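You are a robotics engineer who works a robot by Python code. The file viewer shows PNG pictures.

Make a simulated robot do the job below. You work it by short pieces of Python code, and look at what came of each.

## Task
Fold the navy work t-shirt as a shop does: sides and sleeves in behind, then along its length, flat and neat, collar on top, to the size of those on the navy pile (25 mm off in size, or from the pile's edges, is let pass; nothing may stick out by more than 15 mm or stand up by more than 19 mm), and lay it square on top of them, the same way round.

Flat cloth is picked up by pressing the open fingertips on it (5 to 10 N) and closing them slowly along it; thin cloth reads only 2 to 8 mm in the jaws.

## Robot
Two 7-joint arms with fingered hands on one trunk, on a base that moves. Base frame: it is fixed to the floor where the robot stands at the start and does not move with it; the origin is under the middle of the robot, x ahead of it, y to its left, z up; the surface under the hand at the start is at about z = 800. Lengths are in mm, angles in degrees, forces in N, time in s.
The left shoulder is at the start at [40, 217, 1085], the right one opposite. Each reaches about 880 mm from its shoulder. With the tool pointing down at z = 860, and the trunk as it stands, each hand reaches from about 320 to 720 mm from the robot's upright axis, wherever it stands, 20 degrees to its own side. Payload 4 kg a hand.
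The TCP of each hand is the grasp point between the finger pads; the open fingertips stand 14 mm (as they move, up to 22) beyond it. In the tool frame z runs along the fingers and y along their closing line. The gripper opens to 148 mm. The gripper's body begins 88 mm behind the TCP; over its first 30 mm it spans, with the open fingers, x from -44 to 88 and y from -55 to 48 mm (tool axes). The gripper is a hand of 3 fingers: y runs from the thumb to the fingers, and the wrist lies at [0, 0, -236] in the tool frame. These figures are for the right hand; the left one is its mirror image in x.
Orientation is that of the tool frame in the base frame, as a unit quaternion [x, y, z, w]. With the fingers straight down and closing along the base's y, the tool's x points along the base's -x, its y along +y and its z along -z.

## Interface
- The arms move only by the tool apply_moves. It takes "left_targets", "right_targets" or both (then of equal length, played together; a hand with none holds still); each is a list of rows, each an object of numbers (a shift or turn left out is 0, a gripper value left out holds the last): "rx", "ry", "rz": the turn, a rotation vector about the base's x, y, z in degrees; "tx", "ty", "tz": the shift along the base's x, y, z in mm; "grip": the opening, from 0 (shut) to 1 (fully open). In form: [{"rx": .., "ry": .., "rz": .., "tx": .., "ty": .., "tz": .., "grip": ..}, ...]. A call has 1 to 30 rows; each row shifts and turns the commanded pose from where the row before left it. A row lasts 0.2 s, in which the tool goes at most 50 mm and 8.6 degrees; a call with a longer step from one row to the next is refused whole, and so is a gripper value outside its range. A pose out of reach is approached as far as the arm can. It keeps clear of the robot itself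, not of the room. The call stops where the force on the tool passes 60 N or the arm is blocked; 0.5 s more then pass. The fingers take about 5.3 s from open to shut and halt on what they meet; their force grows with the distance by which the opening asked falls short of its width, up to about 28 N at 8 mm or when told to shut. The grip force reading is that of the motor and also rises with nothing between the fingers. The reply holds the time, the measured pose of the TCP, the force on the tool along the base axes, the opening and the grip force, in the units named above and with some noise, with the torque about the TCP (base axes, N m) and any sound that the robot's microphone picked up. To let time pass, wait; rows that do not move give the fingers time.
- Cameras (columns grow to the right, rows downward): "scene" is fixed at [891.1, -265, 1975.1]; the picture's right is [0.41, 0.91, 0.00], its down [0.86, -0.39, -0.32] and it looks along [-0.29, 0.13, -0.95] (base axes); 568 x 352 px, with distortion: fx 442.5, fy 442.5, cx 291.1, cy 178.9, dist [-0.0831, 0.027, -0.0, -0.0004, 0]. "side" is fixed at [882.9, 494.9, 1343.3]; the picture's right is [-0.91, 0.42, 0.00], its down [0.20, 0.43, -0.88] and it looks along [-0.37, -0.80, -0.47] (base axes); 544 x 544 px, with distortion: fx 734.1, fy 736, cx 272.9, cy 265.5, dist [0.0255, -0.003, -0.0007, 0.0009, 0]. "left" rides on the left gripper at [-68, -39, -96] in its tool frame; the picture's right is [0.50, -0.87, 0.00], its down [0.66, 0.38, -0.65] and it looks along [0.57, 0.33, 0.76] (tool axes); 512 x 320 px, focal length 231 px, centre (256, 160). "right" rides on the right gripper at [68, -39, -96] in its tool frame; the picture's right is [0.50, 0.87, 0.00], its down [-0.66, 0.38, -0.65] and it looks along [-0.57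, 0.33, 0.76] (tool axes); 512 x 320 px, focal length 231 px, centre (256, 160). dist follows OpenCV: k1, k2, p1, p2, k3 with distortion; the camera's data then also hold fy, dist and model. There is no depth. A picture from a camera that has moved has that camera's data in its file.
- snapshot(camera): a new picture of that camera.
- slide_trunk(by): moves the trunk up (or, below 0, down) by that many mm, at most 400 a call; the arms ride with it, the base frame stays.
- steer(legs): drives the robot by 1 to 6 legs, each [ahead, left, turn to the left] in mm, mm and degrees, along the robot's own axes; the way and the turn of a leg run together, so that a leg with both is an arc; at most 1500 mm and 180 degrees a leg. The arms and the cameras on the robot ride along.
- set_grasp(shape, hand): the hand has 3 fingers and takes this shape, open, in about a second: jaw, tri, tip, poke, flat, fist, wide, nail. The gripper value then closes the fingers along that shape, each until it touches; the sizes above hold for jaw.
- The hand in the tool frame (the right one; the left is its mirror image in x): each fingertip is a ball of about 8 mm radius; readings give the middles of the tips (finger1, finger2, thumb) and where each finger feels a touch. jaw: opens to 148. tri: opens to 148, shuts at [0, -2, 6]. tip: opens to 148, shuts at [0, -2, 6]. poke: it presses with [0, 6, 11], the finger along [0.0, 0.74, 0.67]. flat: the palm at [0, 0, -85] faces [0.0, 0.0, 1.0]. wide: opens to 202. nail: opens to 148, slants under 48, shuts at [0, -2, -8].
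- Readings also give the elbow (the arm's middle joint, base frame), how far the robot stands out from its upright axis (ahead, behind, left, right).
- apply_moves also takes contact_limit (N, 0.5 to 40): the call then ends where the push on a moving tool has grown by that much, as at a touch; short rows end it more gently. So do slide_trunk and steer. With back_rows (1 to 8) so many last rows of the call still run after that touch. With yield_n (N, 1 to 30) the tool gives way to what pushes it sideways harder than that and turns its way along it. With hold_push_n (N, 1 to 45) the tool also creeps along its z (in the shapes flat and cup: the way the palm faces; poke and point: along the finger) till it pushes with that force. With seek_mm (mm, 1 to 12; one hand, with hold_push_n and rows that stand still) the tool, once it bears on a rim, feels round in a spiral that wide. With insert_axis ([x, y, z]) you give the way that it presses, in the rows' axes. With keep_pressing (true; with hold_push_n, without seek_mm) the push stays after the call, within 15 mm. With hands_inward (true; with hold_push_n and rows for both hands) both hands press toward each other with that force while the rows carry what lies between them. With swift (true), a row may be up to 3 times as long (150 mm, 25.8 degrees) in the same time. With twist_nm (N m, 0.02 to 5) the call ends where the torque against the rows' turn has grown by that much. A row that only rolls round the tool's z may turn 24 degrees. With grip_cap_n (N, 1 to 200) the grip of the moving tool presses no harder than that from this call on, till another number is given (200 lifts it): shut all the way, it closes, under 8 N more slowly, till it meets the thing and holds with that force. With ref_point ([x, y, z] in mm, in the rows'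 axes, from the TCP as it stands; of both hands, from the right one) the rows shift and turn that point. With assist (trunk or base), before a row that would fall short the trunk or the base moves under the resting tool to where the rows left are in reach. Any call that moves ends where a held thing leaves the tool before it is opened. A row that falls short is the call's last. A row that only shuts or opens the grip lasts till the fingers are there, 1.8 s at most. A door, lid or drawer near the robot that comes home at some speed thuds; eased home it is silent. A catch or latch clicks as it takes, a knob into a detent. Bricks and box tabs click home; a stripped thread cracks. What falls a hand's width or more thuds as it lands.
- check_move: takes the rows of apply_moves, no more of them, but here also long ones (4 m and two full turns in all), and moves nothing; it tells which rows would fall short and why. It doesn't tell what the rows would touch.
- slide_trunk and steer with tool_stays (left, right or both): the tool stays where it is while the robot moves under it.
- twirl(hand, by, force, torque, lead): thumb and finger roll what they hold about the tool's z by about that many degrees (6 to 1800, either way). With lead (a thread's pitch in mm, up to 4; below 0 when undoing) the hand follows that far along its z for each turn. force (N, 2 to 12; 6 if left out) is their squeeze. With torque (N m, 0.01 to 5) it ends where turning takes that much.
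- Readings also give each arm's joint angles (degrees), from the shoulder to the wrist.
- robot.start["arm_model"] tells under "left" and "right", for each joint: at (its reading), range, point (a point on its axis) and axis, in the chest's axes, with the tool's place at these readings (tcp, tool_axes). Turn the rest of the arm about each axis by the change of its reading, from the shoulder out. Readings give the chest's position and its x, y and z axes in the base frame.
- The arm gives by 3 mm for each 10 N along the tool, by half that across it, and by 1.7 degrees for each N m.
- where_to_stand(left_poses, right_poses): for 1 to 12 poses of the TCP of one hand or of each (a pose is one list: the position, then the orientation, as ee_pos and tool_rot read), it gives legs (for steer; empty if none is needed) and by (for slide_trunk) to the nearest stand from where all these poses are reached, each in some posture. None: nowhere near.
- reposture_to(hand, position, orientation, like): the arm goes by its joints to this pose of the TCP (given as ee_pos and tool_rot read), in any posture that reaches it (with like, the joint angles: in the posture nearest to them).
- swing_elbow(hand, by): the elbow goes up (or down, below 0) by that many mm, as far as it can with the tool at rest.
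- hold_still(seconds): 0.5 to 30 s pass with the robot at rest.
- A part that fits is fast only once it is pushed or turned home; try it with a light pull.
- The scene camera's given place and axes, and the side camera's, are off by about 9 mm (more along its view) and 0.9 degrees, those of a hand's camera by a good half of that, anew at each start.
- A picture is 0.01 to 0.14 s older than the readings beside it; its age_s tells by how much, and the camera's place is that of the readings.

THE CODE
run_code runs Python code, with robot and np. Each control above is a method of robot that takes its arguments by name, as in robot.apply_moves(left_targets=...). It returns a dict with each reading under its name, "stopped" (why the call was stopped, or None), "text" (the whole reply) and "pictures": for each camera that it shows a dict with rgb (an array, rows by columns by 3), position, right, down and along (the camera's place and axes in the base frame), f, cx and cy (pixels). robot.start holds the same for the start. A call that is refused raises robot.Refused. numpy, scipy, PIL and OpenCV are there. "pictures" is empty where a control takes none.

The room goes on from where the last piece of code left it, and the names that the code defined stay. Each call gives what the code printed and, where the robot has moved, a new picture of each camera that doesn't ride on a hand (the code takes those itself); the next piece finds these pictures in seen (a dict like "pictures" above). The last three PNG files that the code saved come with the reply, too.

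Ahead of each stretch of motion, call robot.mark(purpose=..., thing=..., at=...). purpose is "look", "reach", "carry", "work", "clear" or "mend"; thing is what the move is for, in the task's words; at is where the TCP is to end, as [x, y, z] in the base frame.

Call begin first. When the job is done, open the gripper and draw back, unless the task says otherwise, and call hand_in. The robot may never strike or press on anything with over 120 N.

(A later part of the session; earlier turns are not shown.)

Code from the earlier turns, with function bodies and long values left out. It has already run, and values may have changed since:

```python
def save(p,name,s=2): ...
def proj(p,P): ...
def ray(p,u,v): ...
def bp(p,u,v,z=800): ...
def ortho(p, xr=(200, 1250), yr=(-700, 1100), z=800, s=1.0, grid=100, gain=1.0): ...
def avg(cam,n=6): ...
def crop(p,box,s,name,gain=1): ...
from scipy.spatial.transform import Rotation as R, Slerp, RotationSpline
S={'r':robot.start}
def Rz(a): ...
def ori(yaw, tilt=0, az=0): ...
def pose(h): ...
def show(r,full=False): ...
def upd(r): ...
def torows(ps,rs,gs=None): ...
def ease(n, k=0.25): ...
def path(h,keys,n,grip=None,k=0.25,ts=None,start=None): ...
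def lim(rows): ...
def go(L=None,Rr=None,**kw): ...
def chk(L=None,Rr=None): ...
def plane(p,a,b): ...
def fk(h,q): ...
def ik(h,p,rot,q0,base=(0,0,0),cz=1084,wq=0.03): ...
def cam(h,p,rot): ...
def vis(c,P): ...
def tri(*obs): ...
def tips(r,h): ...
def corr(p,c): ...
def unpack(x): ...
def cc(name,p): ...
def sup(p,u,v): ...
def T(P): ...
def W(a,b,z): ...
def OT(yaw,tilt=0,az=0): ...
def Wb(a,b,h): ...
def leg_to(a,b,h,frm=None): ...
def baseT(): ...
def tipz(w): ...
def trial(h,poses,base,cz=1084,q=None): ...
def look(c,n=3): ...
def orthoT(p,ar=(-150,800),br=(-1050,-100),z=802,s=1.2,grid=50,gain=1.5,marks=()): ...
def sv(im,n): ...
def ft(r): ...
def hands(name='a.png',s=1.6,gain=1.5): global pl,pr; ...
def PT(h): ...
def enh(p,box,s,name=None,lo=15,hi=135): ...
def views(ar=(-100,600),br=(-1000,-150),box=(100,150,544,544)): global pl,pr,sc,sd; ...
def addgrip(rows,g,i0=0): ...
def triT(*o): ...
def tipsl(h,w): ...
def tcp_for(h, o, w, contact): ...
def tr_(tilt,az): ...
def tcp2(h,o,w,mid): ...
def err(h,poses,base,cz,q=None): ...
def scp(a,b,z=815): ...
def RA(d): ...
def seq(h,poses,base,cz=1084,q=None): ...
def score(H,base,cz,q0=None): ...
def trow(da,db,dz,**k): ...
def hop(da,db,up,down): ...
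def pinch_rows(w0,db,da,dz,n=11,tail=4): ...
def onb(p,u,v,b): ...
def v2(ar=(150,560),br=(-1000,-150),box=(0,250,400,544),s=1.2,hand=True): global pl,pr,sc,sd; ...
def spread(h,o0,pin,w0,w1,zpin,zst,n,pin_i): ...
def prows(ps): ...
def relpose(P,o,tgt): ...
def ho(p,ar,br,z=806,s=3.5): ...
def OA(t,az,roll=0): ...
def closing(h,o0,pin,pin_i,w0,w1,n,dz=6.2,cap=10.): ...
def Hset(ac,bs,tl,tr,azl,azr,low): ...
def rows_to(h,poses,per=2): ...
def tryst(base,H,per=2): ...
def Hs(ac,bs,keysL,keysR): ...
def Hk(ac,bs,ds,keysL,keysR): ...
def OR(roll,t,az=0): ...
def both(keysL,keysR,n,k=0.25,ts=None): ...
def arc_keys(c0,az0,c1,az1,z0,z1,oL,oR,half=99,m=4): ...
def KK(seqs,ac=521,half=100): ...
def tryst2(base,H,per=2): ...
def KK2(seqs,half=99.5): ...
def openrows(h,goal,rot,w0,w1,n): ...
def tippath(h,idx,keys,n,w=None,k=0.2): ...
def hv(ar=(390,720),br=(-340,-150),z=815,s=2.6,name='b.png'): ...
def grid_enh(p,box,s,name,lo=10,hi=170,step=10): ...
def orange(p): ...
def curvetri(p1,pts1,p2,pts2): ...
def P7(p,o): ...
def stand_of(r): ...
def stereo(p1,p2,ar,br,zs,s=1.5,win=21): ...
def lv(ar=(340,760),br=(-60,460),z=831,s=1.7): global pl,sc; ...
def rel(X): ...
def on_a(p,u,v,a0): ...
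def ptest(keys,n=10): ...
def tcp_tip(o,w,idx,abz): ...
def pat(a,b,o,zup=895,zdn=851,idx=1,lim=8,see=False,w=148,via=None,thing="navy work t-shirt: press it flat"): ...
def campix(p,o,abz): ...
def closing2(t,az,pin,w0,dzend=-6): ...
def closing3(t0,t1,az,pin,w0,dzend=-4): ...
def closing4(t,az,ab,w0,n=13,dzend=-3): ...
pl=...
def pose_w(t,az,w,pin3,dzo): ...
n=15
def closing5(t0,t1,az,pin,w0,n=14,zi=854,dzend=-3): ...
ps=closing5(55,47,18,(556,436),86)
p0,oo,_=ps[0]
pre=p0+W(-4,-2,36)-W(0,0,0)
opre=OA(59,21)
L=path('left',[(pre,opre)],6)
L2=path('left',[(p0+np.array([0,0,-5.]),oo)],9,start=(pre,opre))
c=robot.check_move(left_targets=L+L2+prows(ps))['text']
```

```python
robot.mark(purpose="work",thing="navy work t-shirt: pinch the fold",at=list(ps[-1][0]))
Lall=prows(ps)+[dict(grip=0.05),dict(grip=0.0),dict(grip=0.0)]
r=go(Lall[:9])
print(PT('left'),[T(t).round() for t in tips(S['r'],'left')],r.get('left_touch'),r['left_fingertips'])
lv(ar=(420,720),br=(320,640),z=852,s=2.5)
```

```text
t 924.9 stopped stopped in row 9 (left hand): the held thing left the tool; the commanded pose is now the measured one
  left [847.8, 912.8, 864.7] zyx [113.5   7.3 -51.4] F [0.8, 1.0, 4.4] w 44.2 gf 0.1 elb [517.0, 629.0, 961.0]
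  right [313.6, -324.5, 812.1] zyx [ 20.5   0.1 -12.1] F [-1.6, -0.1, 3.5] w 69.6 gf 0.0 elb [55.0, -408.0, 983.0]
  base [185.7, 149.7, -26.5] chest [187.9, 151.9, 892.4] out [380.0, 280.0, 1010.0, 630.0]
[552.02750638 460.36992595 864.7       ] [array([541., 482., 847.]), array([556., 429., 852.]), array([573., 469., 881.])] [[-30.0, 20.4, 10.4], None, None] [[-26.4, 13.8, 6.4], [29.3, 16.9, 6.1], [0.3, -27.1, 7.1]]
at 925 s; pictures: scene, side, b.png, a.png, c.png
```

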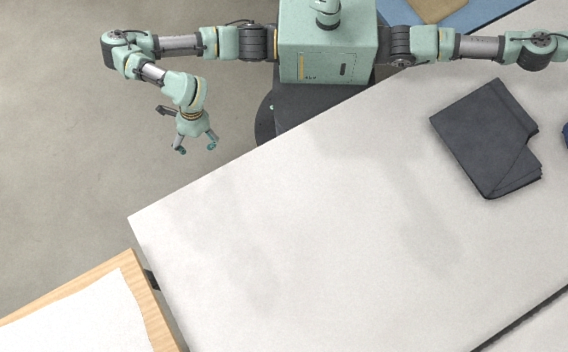

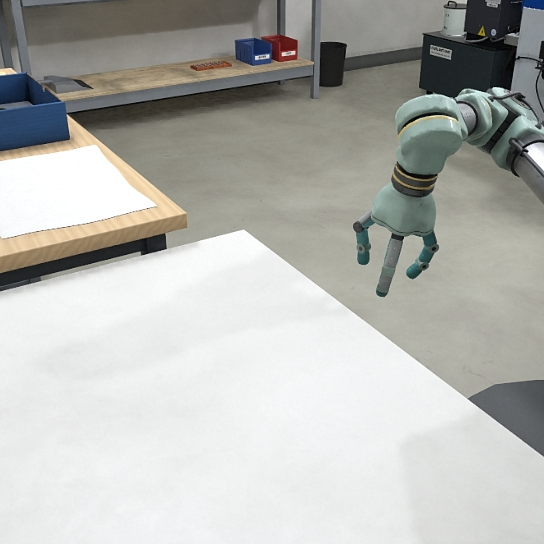

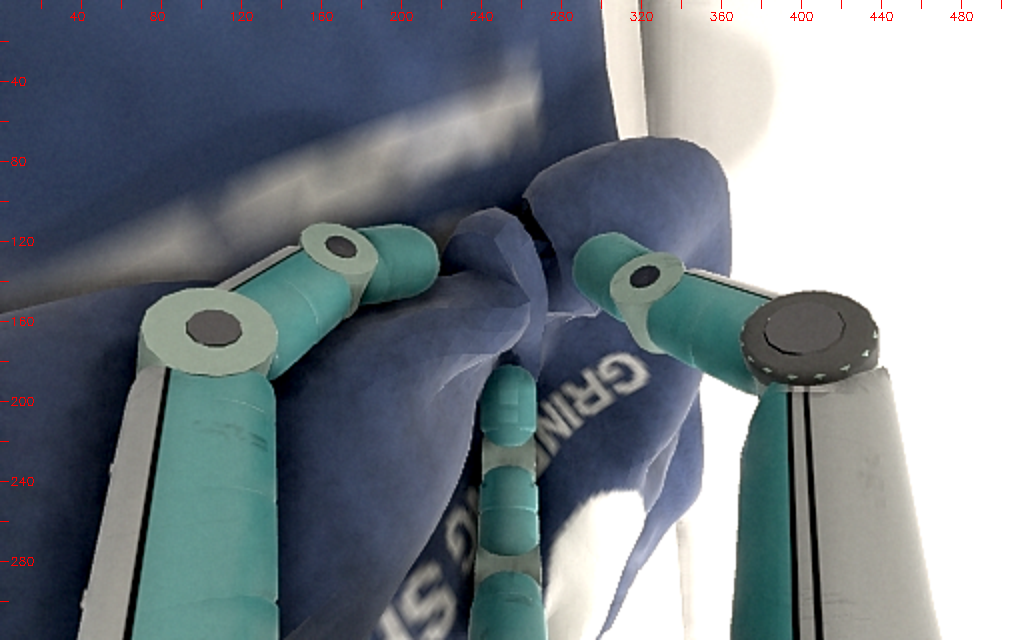

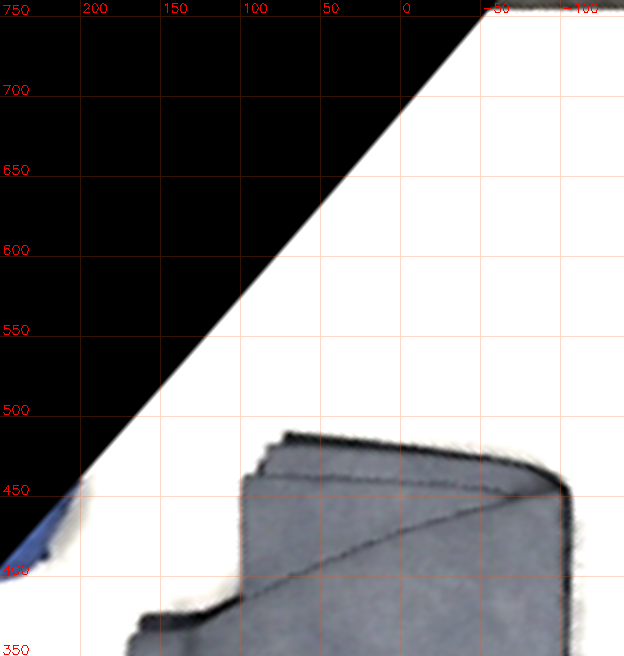

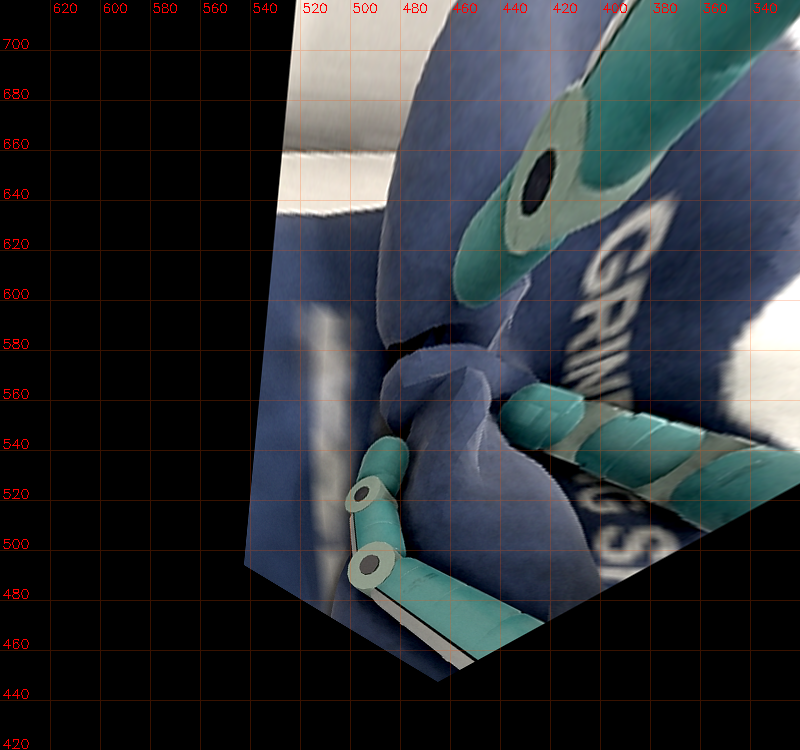

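```python
n=7
ps=[pose_w(51.4+(47.5-51.4)*i/n,18,48+(16-48)*i/n,(555,432+6*i/n,852-2.5*min(1,i/2)-2.5*(i/n)**2),-7) for i in range(n+1)]
L=prows(ps)+[dict(grip=0.05),dict(grip=0.0),dict(grip=0.0)]
print(T(ps[0][0]),T(ps[-1][0]))
r=go(L)
print(PT('left'),[T(t).round() for t in tips(S['r'],'left')],r.get('left_touch'),r['left_fingertips'])
lv(ar=(420,720),br=(320,640),z=852,s=2.5)
```

```text
[550.90487022 461.73186182 864.61749772] [551.18233722 452.92432709 854.3945012 ]
t 928.0 stopped None
  left [850.0, 902.4, 856.9] zyx [113.    9.  -49.6] F [-0.7, 1.6, 3.6] w 15.2 gf 27.7 elb [513.0, 632.0, 960.0]
  right [313.5, -324.4, 812.2] zyx [ 20.5   0.1 -12.1] F [-1.9, 0.1, 3.2] w 69.6 gf 0.2 elb [55.0, -408.0, 983.0]
  base [185.6, 149.7, -26.5] chest [187.6, 152.1, 891.8] out [380.0, 280.0, 1000.0, 630.0]
[553.20719477 449.80544133 856.9       ] [array([551., 458., 851.]), array([556., 441., 854.]), array([563., 454., 863.])] None [[-9.7, 2.9, 3.3], [8.3, 3.4, 3.3], [0.2, -11.3, 3.8]]
at 928 s; pictures: scene, side, b.png, a.png, c.png
```

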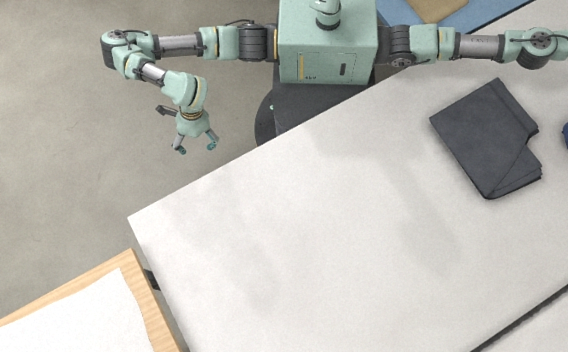

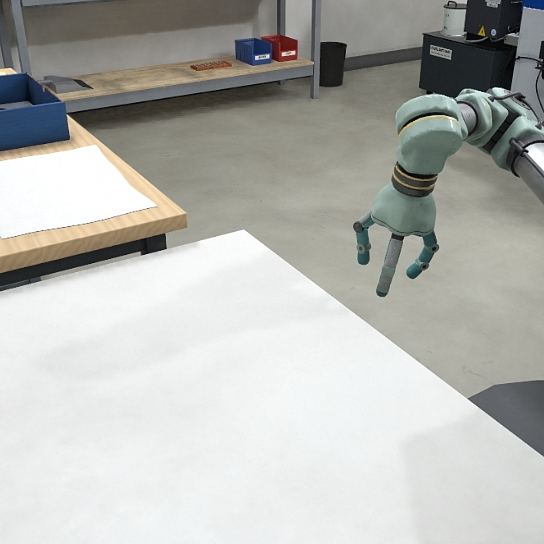

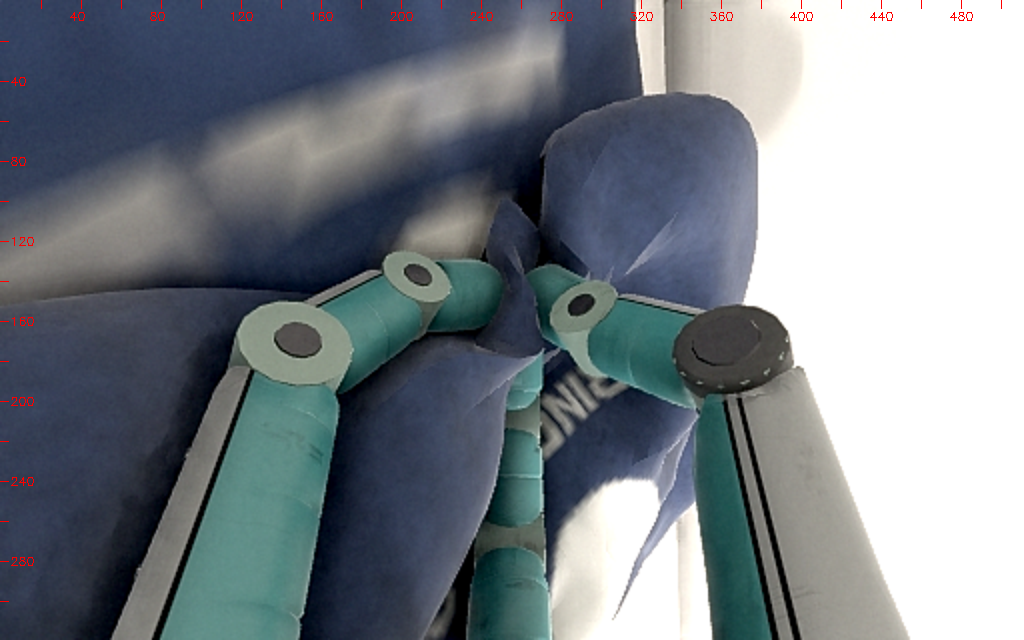

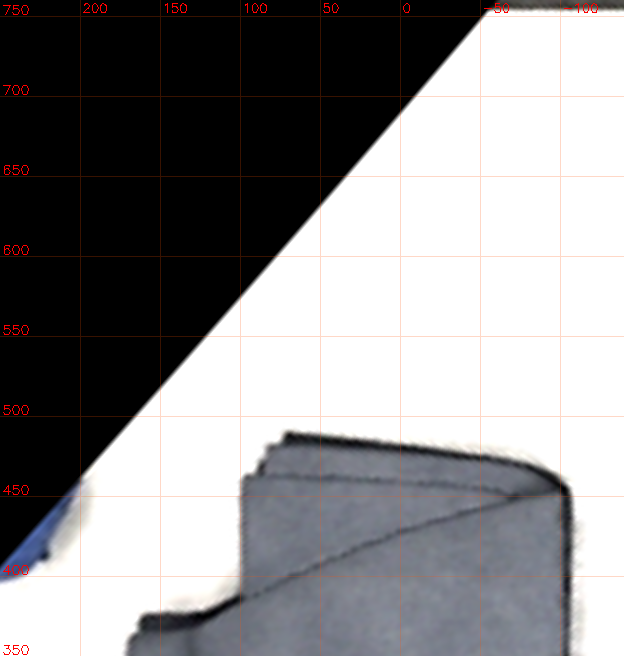

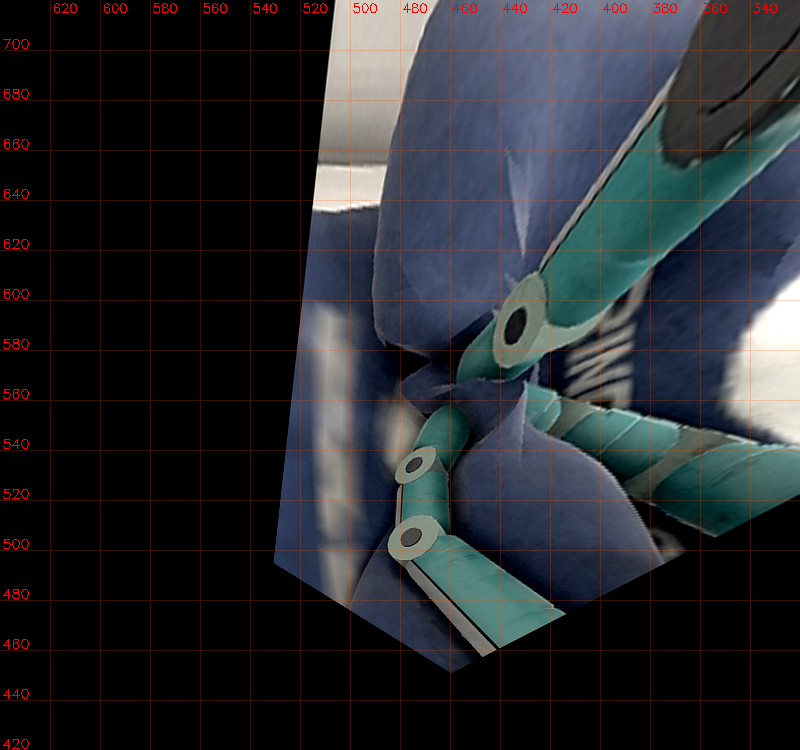

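```python
keys=[(W(553,462,866),OA(51,20)),(W(553,512,866),OA(58,28))]
L=path('left',keys,14,grip=0.0)
c=robot.check_move(left_targets=L)['text'];print(c[:100])
if c.startswith('every'):
    robot.mark(purpose="carry",thing="navy work t-shirt: draw it to the pile's fold edge",at=list(W(552,570,872)))
    r=go(L)
    print(PT('left'),r['left_fingertips'])
    lv(ar=(420,720),br=(320,640),z=855,s=2.5)
```

```text
every row is in reach
left fingertips at the last pose, as now bent (base frame): [[840.0, 973.0, 86
t 931.8 stopped None
  left [843.9, 964.3, 863.8] zyx [ 1.237e+02 -1.000e-01 -5.770e+01] F [-0.1, -1.9, 0.3] w 14.9 gf 27.8 elb [498.0, 643.0, 950.0]
  right [313.8, -324.2, 812.3] zyx [ 20.5   0.1 -12.1] F [-2.0, -0.2, 2.9] w 69.6 gf 0.1 elb [55.0, -408.0, 983.0]
  base [185.6, 149.7, -26.5] chest [188.2, 152.2, 892.4] out [380.0, 280.0, 1040.0, 630.0]
[553.14695579 512.00525138 863.8       ] [[-10.5, 4.5, 3.2], [8.1, 5.0, 1.8], [0.3, -9.7, 4.2]]
at 932 s; pictures: scene, side, b.png, a.png, c.png
```

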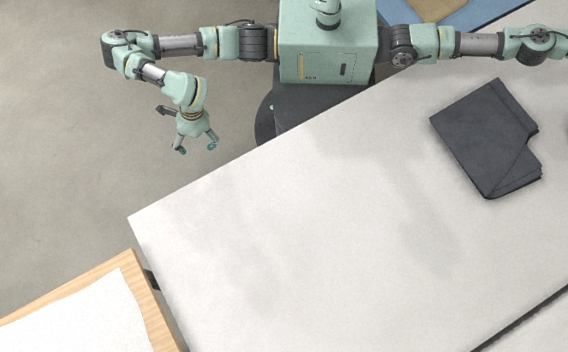

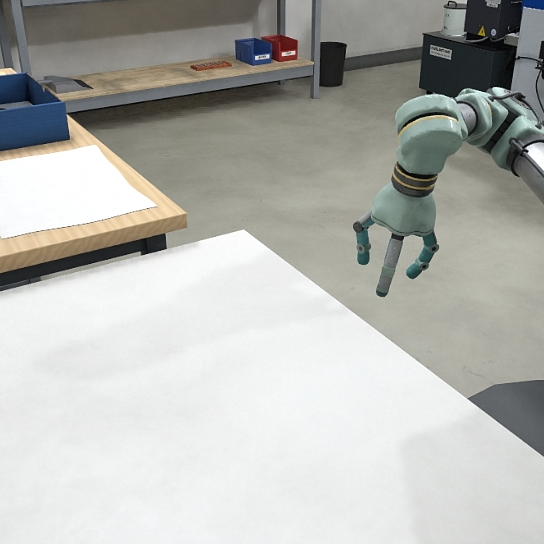

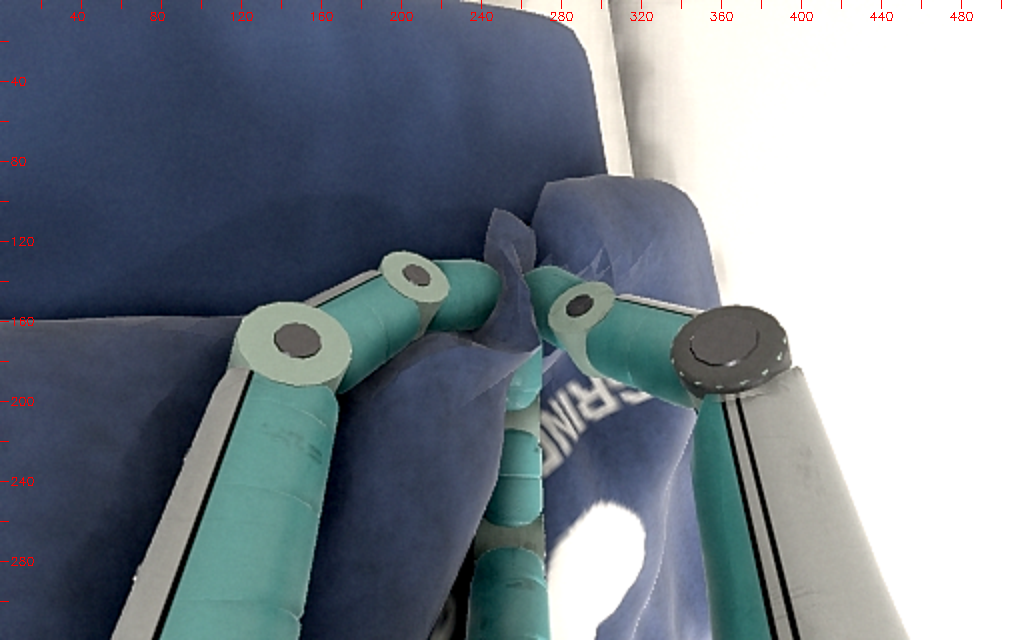

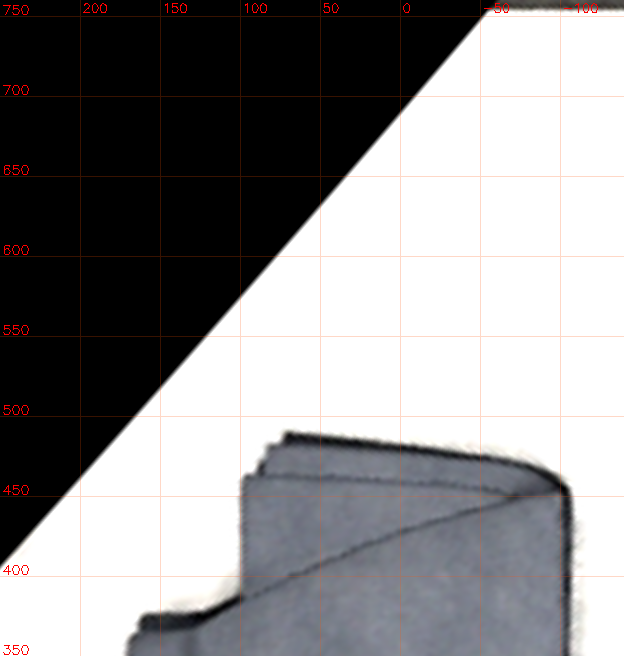

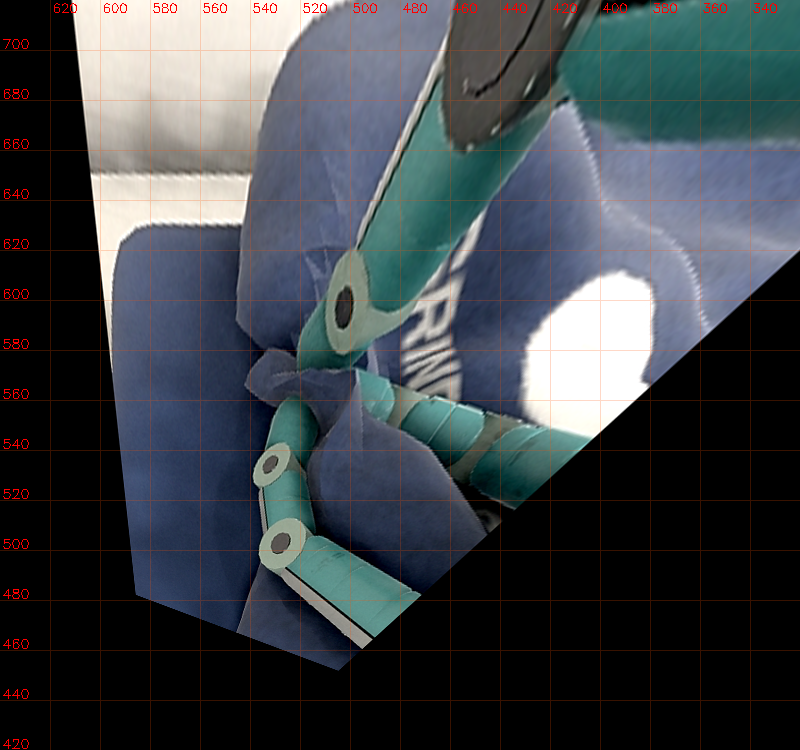

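```python
for t,z in [(68,868),(70,869),(72,871),(74,873)]:
    keys=[(W(552,540,867),OA((58+t)/2+1,34)),(W(550,564,z),OA(t,40))]
    L=path('left',keys,12,grip=0.0)
    c=robot.check_move(left_targets=L)['text'];print(t,c[:100])
    if c.startswith('every'): break
if c.startswith('every'):
    r=go(L)
    print(PT('left'),r['left_fingertips'])
    lv(ar=(420,720),br=(320,640),z=855,s=2.5)
```

```text
68 every row is in reach
left fingertips at the last pose, as now bent (base frame): [[830.0, 1024.0, 8
t 934.8 stopped None
  left [835.8, 1015.0, 868.5] zyx [ 1.353e+02  1.000e-01 -6.820e+01] F [-0.9, -2.5, 1.0] w 14.9 gf 27.4 elb [524.0, 629.0, 930.0]
  right [313.7, -324.2, 812.3] zyx [ 20.5   0.1 -12.1] F [-1.4, 0.3, 3.0] w 69.6 gf 0.1 elb [55.0, -407.0, 983.0]
  base [185.6, 149.7, -26.5] chest [188.1, 152.2, 892.0] out [380.0, 280.0, 1080.0, 630.0]
[550.00856897 563.25220767 868.5       ] [[-11.5, 4.3, 3.0], [7.1, 4.0, 2.6], [0.3, -9.7, 4.2]]
at 935 s; pictures: scene, side, b.png, a.png, c.png
```

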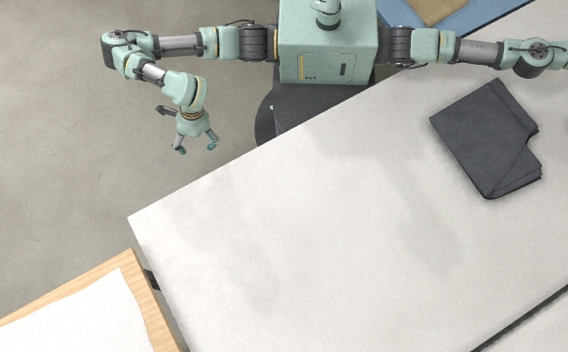

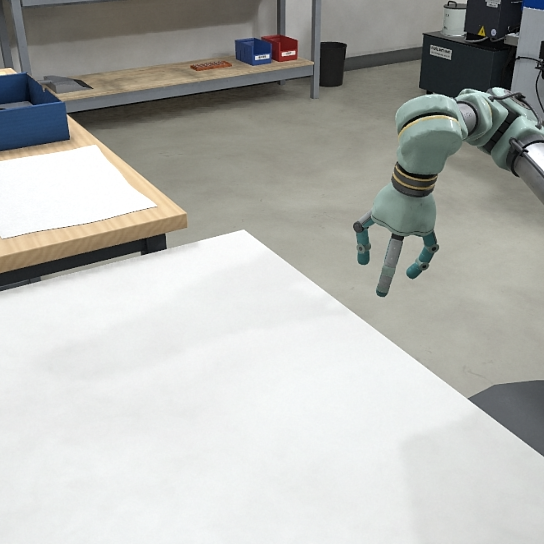

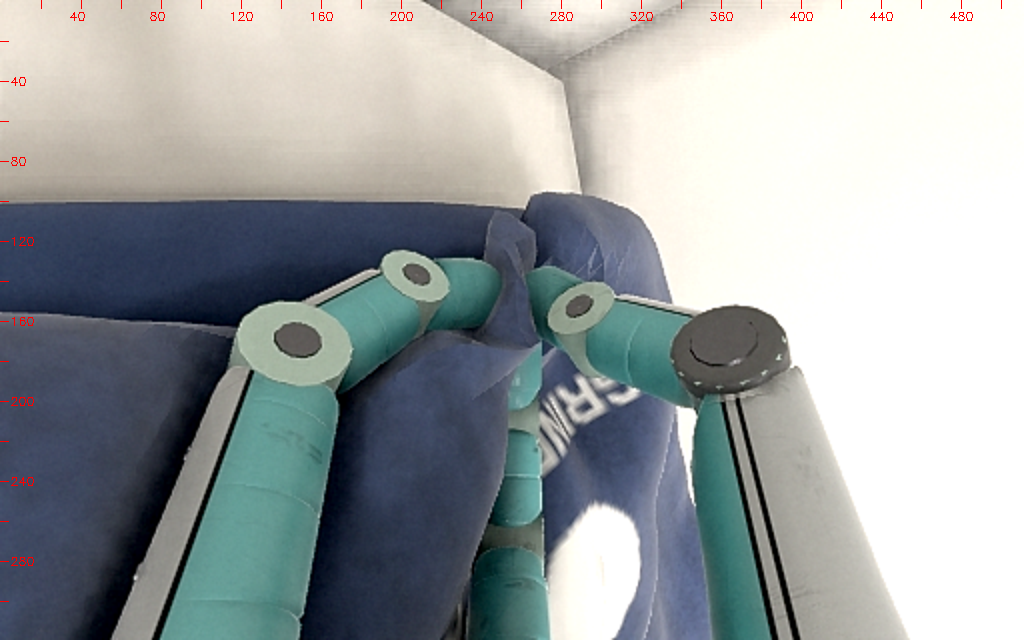

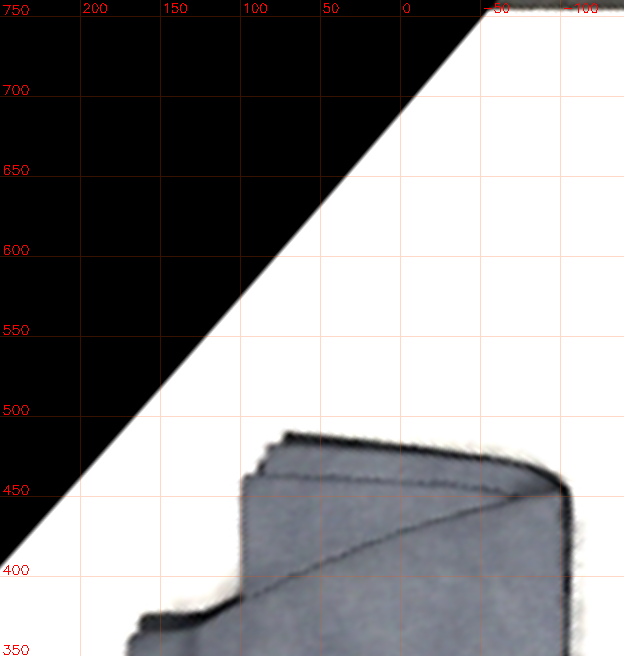

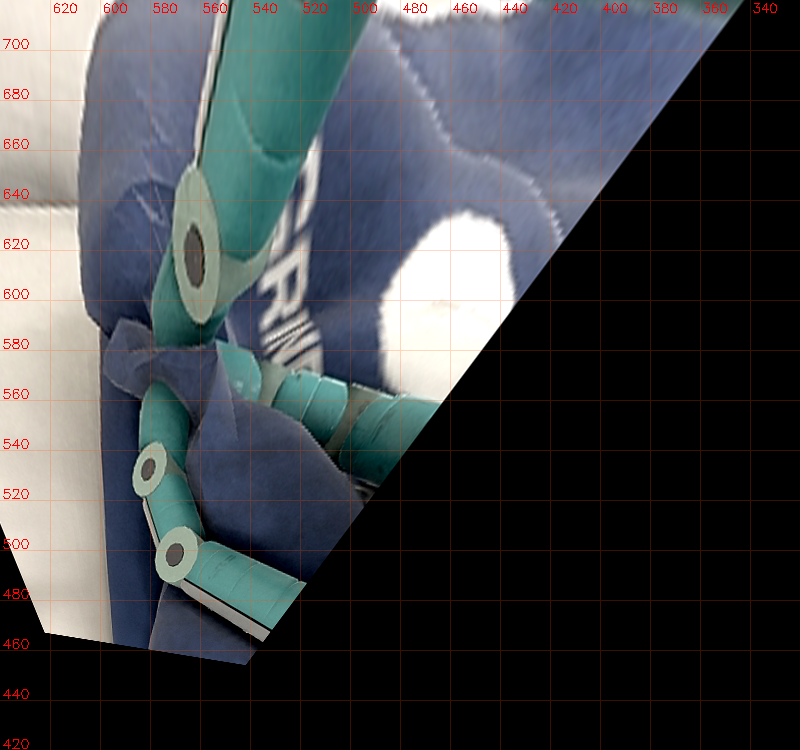

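```python
p,o=pose('left')
t2=p+o.apply(np.array(S['r']['left_fingertips'])[1]);print(T(t2))
n=6;ps=[]
for i in range(n+1):
    f=i/n;w=15+31*f;oo=OA(68.2+6*f,40)
    ps.append((t2+W(-5*f,0,5*f)-W(0,0,0)-oo.apply(tipsl('left',w)[1]-tipsl('left',15)[1]+np.array(S['r']['left_fingertips'])[1]),oo,w/148))
L=prows(ps);print(T(ps[0][0]),T(ps[-1][0]))
keys=[(ps[-1][0]+W(-5,-4,45)-W(0,0,0),OA(77,40)),(W(490,500,985),OA(54,44))]
L2=path('left',keys,20,start=ps[-1][:2])
for i,row in enumerate(L2): row['grip']=min(148,46+max(0,i-3)*6.4)/148
c=robot.check_move(left_targets=L+L2)['text'];print(c[:300])
if c.startswith('every'):
    robot.mark(purpose="clear",thing="navy work t-shirt",at=list(keys[-1][0]))
    r=go(L+L2)
    lv(ar=(340,740),br=(180,660),z=858,s=2)
    pA=pl;print(T(pA['position']))
```

```text
[555.26981153 558.37778603 863.83852594]
[549.99467691 563.21981427 868.51802562] [537.61221743 574.54767728 880.85251601]
every row is in reach
left fingertips at the last pose, as now bent (base frame): [[774.0, 954.0, 980.0], [787.0, 942.0, 980.0], [788.0, 954.0, 990.0]]
t 940.6 stopped None
  left [782.8, 947.3, 984.2] zyx [139.4   0.6 -53.8] F [0.5, -0.8, 0.0] w 147.8 gf 0.0 elb [449.0, 628.0, 1058.0]
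  right [313.8, -324.1, 812.3] zyx [ 20.5   0.1 -12.1] F [-1.5, 0.5, 3.3] w 69.6 gf 0.0 elb [55.0, -407.0, 983.0]
  base [185.6, 149.7, -26.5] chest [188.0, 152.2, 891.5] out [380.0, 280.0, 1040.0, 630.0]
[ 403.92329884  516.81648777 1071.37234809]
at 941 s; pictures: scene, side, b.png, a.png, c.png
```

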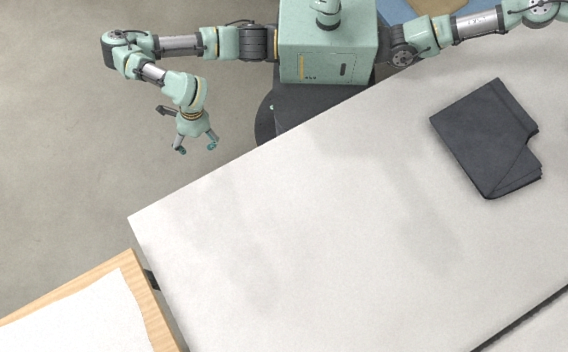

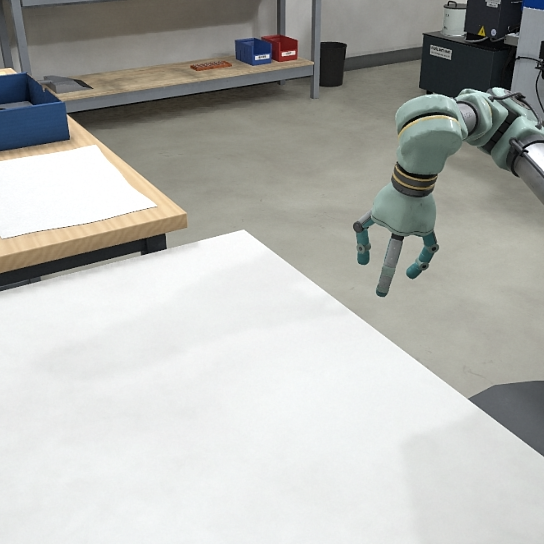

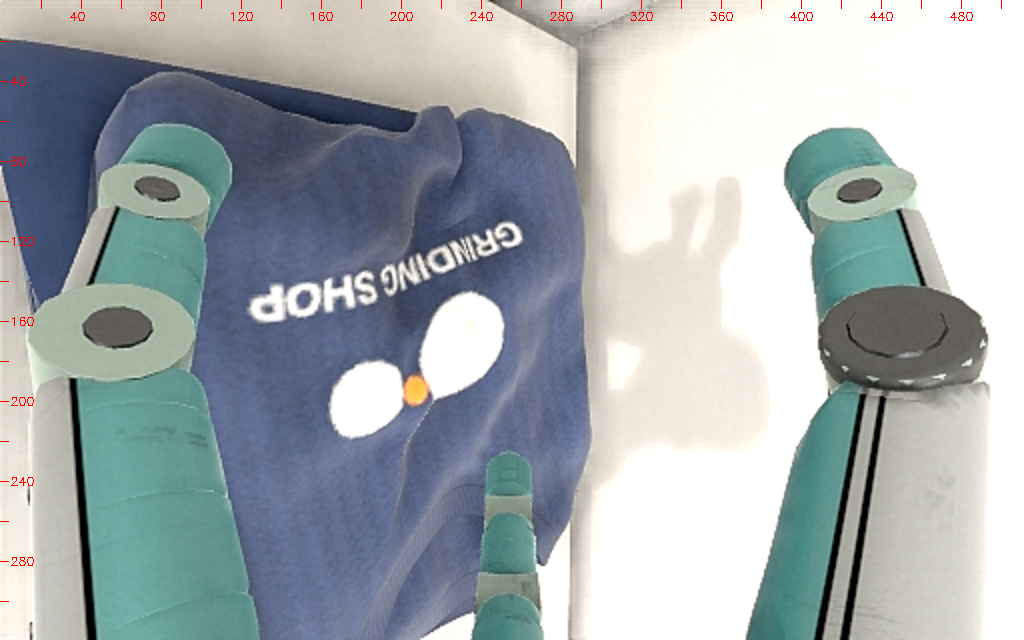

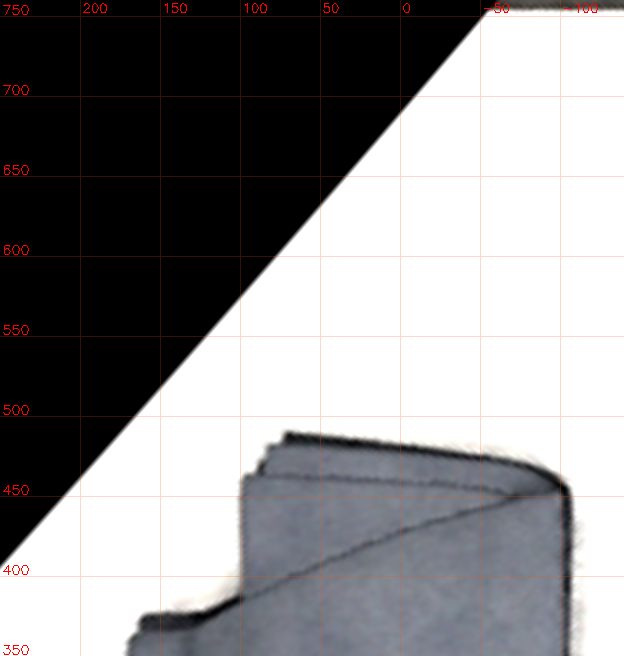

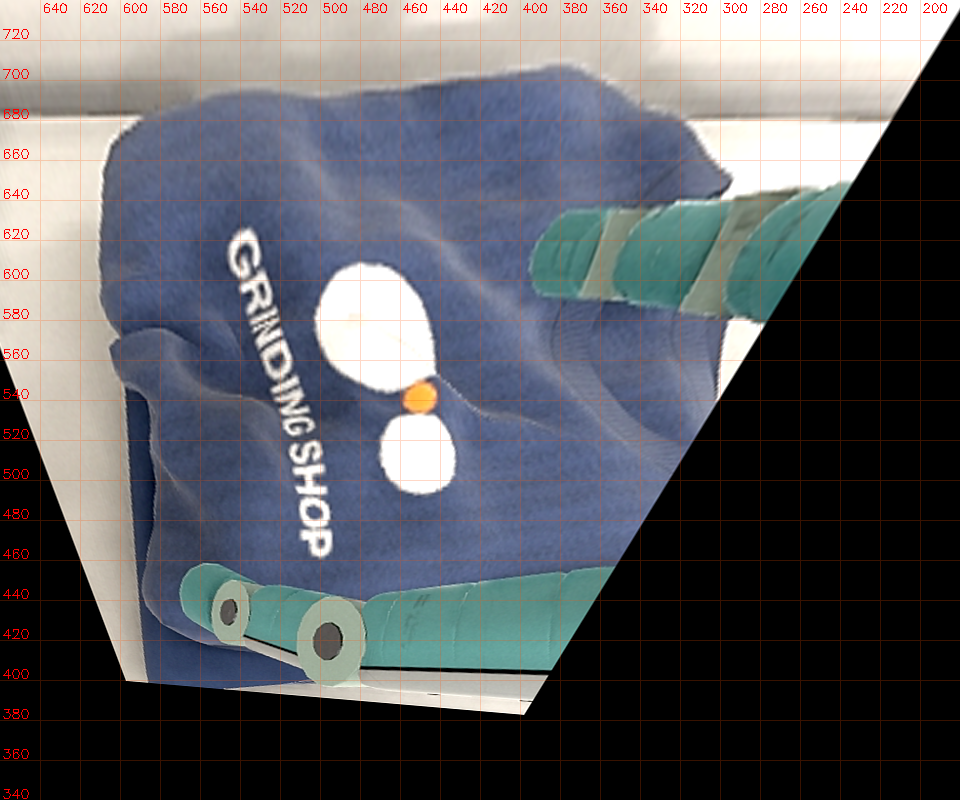

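```python
keys=[(W(490,345,985),OA(44,52))]
L=path('left',keys,10)
c=robot.check_move(left_targets=L)['text'];print(c[:100])
if c.startswith('every'):
    robot.mark(purpose="reach",thing="navy work t-shirt: collar end, to square it",at=list(keys[-1][0]))
    r=go(L)
    lv(ar=(340,740),br=(140,620),z=852,s=2)
    pB=pl;print(T(pB['position']))
    zs=np.arange(826,920,2.)
    Z,C=stereo(pA,pB,(460,720),(280,520),zs,s=2,win=31)
    print('b    ',[520-j*20 for j in range(12)])
    for i in range(0,520,30):
        print(720-i/2,[ (int(Z[i,j]) if C[i,j]>0.85 else 0) for j in range(0,480,40)])
```

```text
every row is in reach
left fingertips at the last pose, as now bent (base frame): [[723.0, 809.0, 95
t 943.2 stopped None
  left [797.2, 791.7, 985.7] zyx [147.6  -0.3 -44.3] F [1.4, -1.5, -0.2] w 147.8 gf 0.0 elb [441.0, 568.0, 1142.0]
  right [313.7, -324.5, 812.2] zyx [ 20.5   0.1 -12.1] F [-1.9, 0.5, 2.9] w 69.6 gf 0.1 elb [55.0, -408.0, 983.0]
  base [185.6, 149.7, -26.5] chest [188.1, 151.8, 892.4] out [380.0, 280.0, 920.0, 630.0]
[ 412.37807159  359.16939152 1081.33366194]
b     [520, 500, 480, 460, 440, 420, 400, 380, 360, 340, 320, 300]
720.0 [0, 0, 0, 842, 846, 848, 850, 0, 0, 0, 0, 0]
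705.0 [0, 0, 850, 852, 854, 856, 856, 862, 856, 860, 858, 852]
690.0 [862, 0, 860, 862, 864, 866, 866, 866, 860, 854, 868, 862]
675.0 [884, 870, 884, 890, 874, 878, 880, 0, 0, 888, 878, 874]
660.0 [894, 0, 896, 902, 888, 888, 888, 0, 0, 896, 888, 858]
645.0 [904, 904, 906, 912, 900, 902, 0, 0, 900, 906, 900, 0]
630.0 [0, 914, 904, 918, 908, 912, 0, 0, 914, 918, 912, 896]
615.0 [0, 0, 0, 0, 918, 0, 0, 0, 0, 0, 0, 906]
600.0 [0, 0, 868, 868, 0, 0, 0, 0, 0, 0, 0, 0]
585.0 [0, 876, 878, 864, 858, 0, 0, 0, 0, 0, 0, 0]
570.0 [0, 870, 0, 0, 856, 0, 0, 0, 0, 0, 0, 0]
555.0 [0, 868, 0, 0, 856, 0, 0, 0, 0, 0, 0, 0]
540.0 [0, 872, 866, 874, 0, 0, 0, 0, 0, 0, 0, 0]
525.0 [0, 0, 0, 872, 870, 0, 0, 0, 0, 0, 0, 0]
510.0 [0, 0, 0, 0, 866, 0, 0, 0, 0, 0, 0, 0]
495.0 [0, 0, 0, 866, 866, 0, 0, 0, 0, 0, 0, 0]
480.0 [0, 0, 0, 0, 0, 0, 0, 0, 0, 0, 0, 0]
465.0 [0, 0, 0, 0, 0, 0, 0, 0, 0, 0, 0, 0]
at 943 s; pictures: scene, side, b.png, a.png, c.png
```

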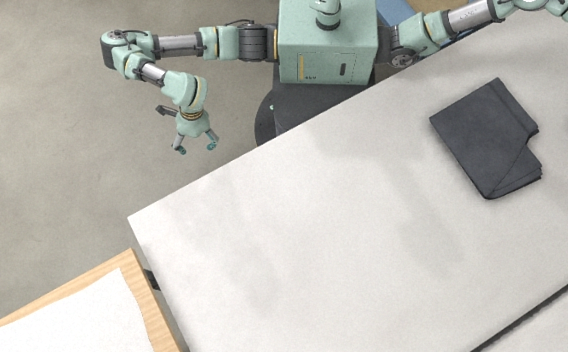

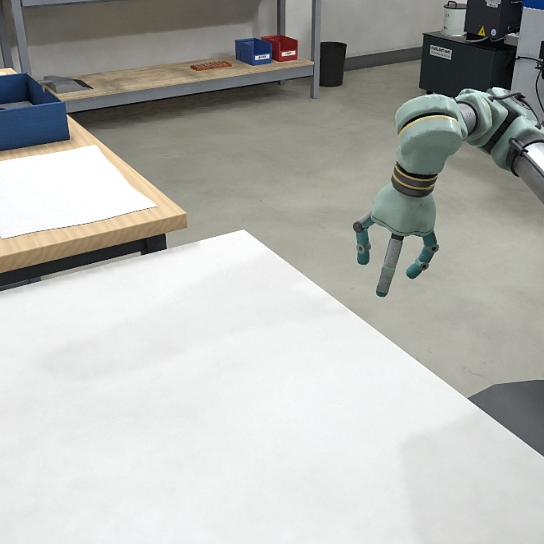

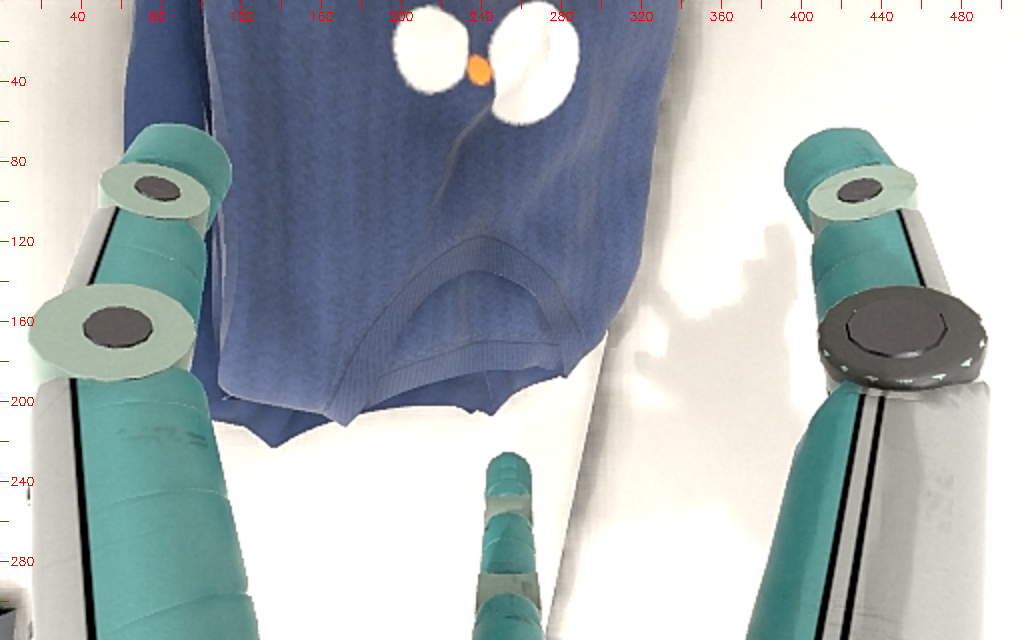

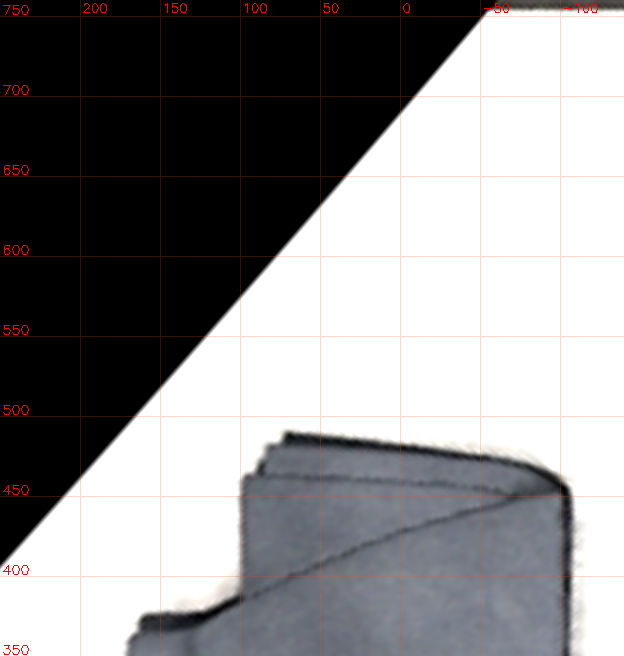

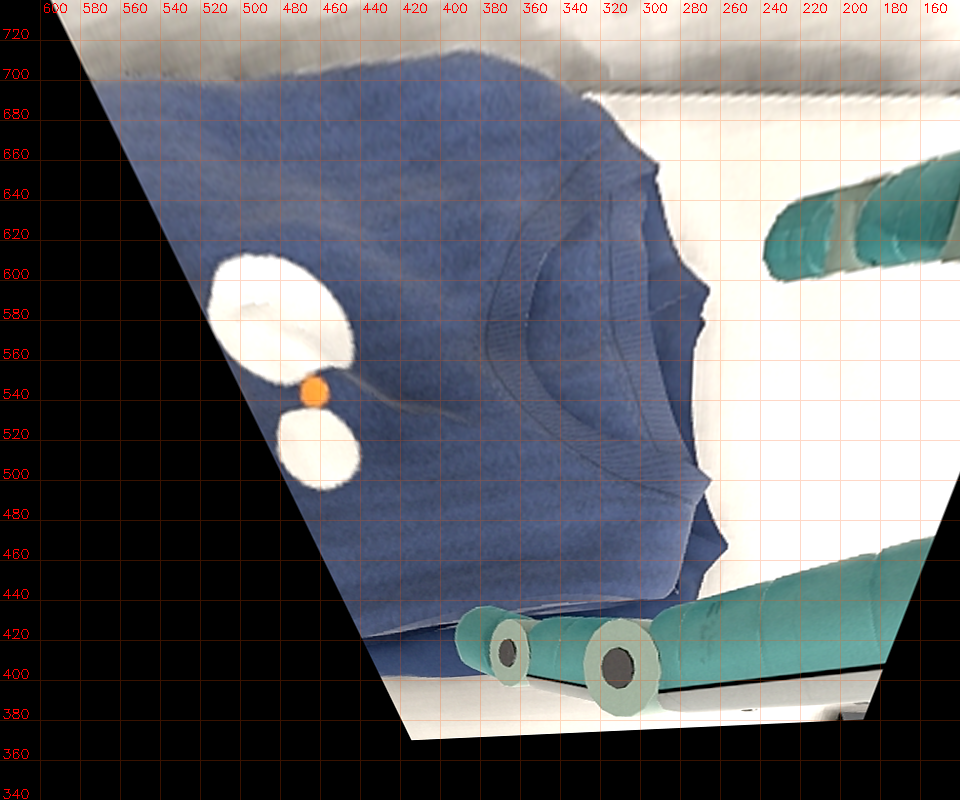

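```python
ps=closing5(30,30,95,(486,328),66,n=10,dzend=-2)
p0,oo,_=ps[0];print(T(p0),[T(p0+oo.apply(x)).round() for x in tipsl('left',66)],T(ps[-1][0]))
pre=p0+np.array([0,0,35.])
L=path('left',[(pre,oo)],15)
for i,row in enumerate(L): row['grip']=max(66,148-(i+1)*5.6)/148
L2=path('left',[(p0+np.array([0,0,-5.]),oo)],5,start=(pre,oo))
c=robot.check_move(left_targets=L+L2+prows(ps))['text'];print(c[:200])
if c.startswith('every'):
    robot.mark(purpose="reach",thing="navy work t-shirt: near edge at the shoulder",at=list(p0))
    r=go(L)
    pl=look('left',4);sv(ho(pl,(360,560),(240,460),z=850,s=3),'a.png')
    r=go(path('left',[(p0+np.array([0,0,-5.]),oo)],8),contact_limit=7)
    print(PT('left'),[T(t).round() for t in tips(S['r'],'left')],r.get('left_touch'),r['left_wrist_torque'])
    pl=look('left',4);grid_enh(pl,(0,0,512,320),2,'b.png',hi=170,step=20);sv(ho(pl,(360,560),(240,460),z=850,s=3),'c.png')
```

```text
[447.99871732 339.4851954  865.87092403] [array([416., 322., 847.]), array([486., 328., 854.]), array([443., 378., 881.])] [470.4732451  330.58479329 858.65037305]
every row is in reach
left fingertips at the last pose, as now bent (base frame): [[721.0, 732.0, 815.0], [859.0, 757.0, 840.0], [760.0, 847.0, 888.0]]
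t 947.0 stopped None
  left [756.1, 782.4, 900.8] zyx [-169.5    5.6  -30.2] F [2.3, -2.2, -0.6] w 64.4 gf 0.0 elb [500.0, 552.0, 1120.0]
  right [313.7, -324.4, 812.2] zyx [ 20.5   0.1 -12.1] F [-1.9, -0.1, 3.2] w 69.6 gf 0.1 elb [54.0, -408.0, 983.0]
  base [185.6, 149.7, -26.5] chest [188.3, 151.9, 892.4] out [380.0, 280.0, 860.0, 630.0]
t 949.5 stopped None
  left [756.2, 781.0, 865.6] zyx [-169.4    6.2  -29.9] F [0.0, -0.5, 6.5] w 63.7 gf 0.0 elb [497.0, 562.0, 1111.0]
  right [313.2, -325.1, 811.8] zyx [ 20.5   0.1 -12. ] F [-1.3, -0.2, 3.5] w 69.6 gf 0.1 elb [55.0, -408.0, 983.0]
  base [185.6, 149.7, -26.5] chest [187.6, 151.1, 892.4] out [380.0, 280.0, 860.0, 630.0]
[448.06169288 338.08783558 865.6       ] [array([416., 322., 847.]), array([486., 328., 855.]), array([443., 375., 880.])] [[-32.2, 22.8, 15.0], None, None] [-0.04, -0.04, 0.0]
at 949 s; pictures: scene, side, a.png, b.png, c.png
```

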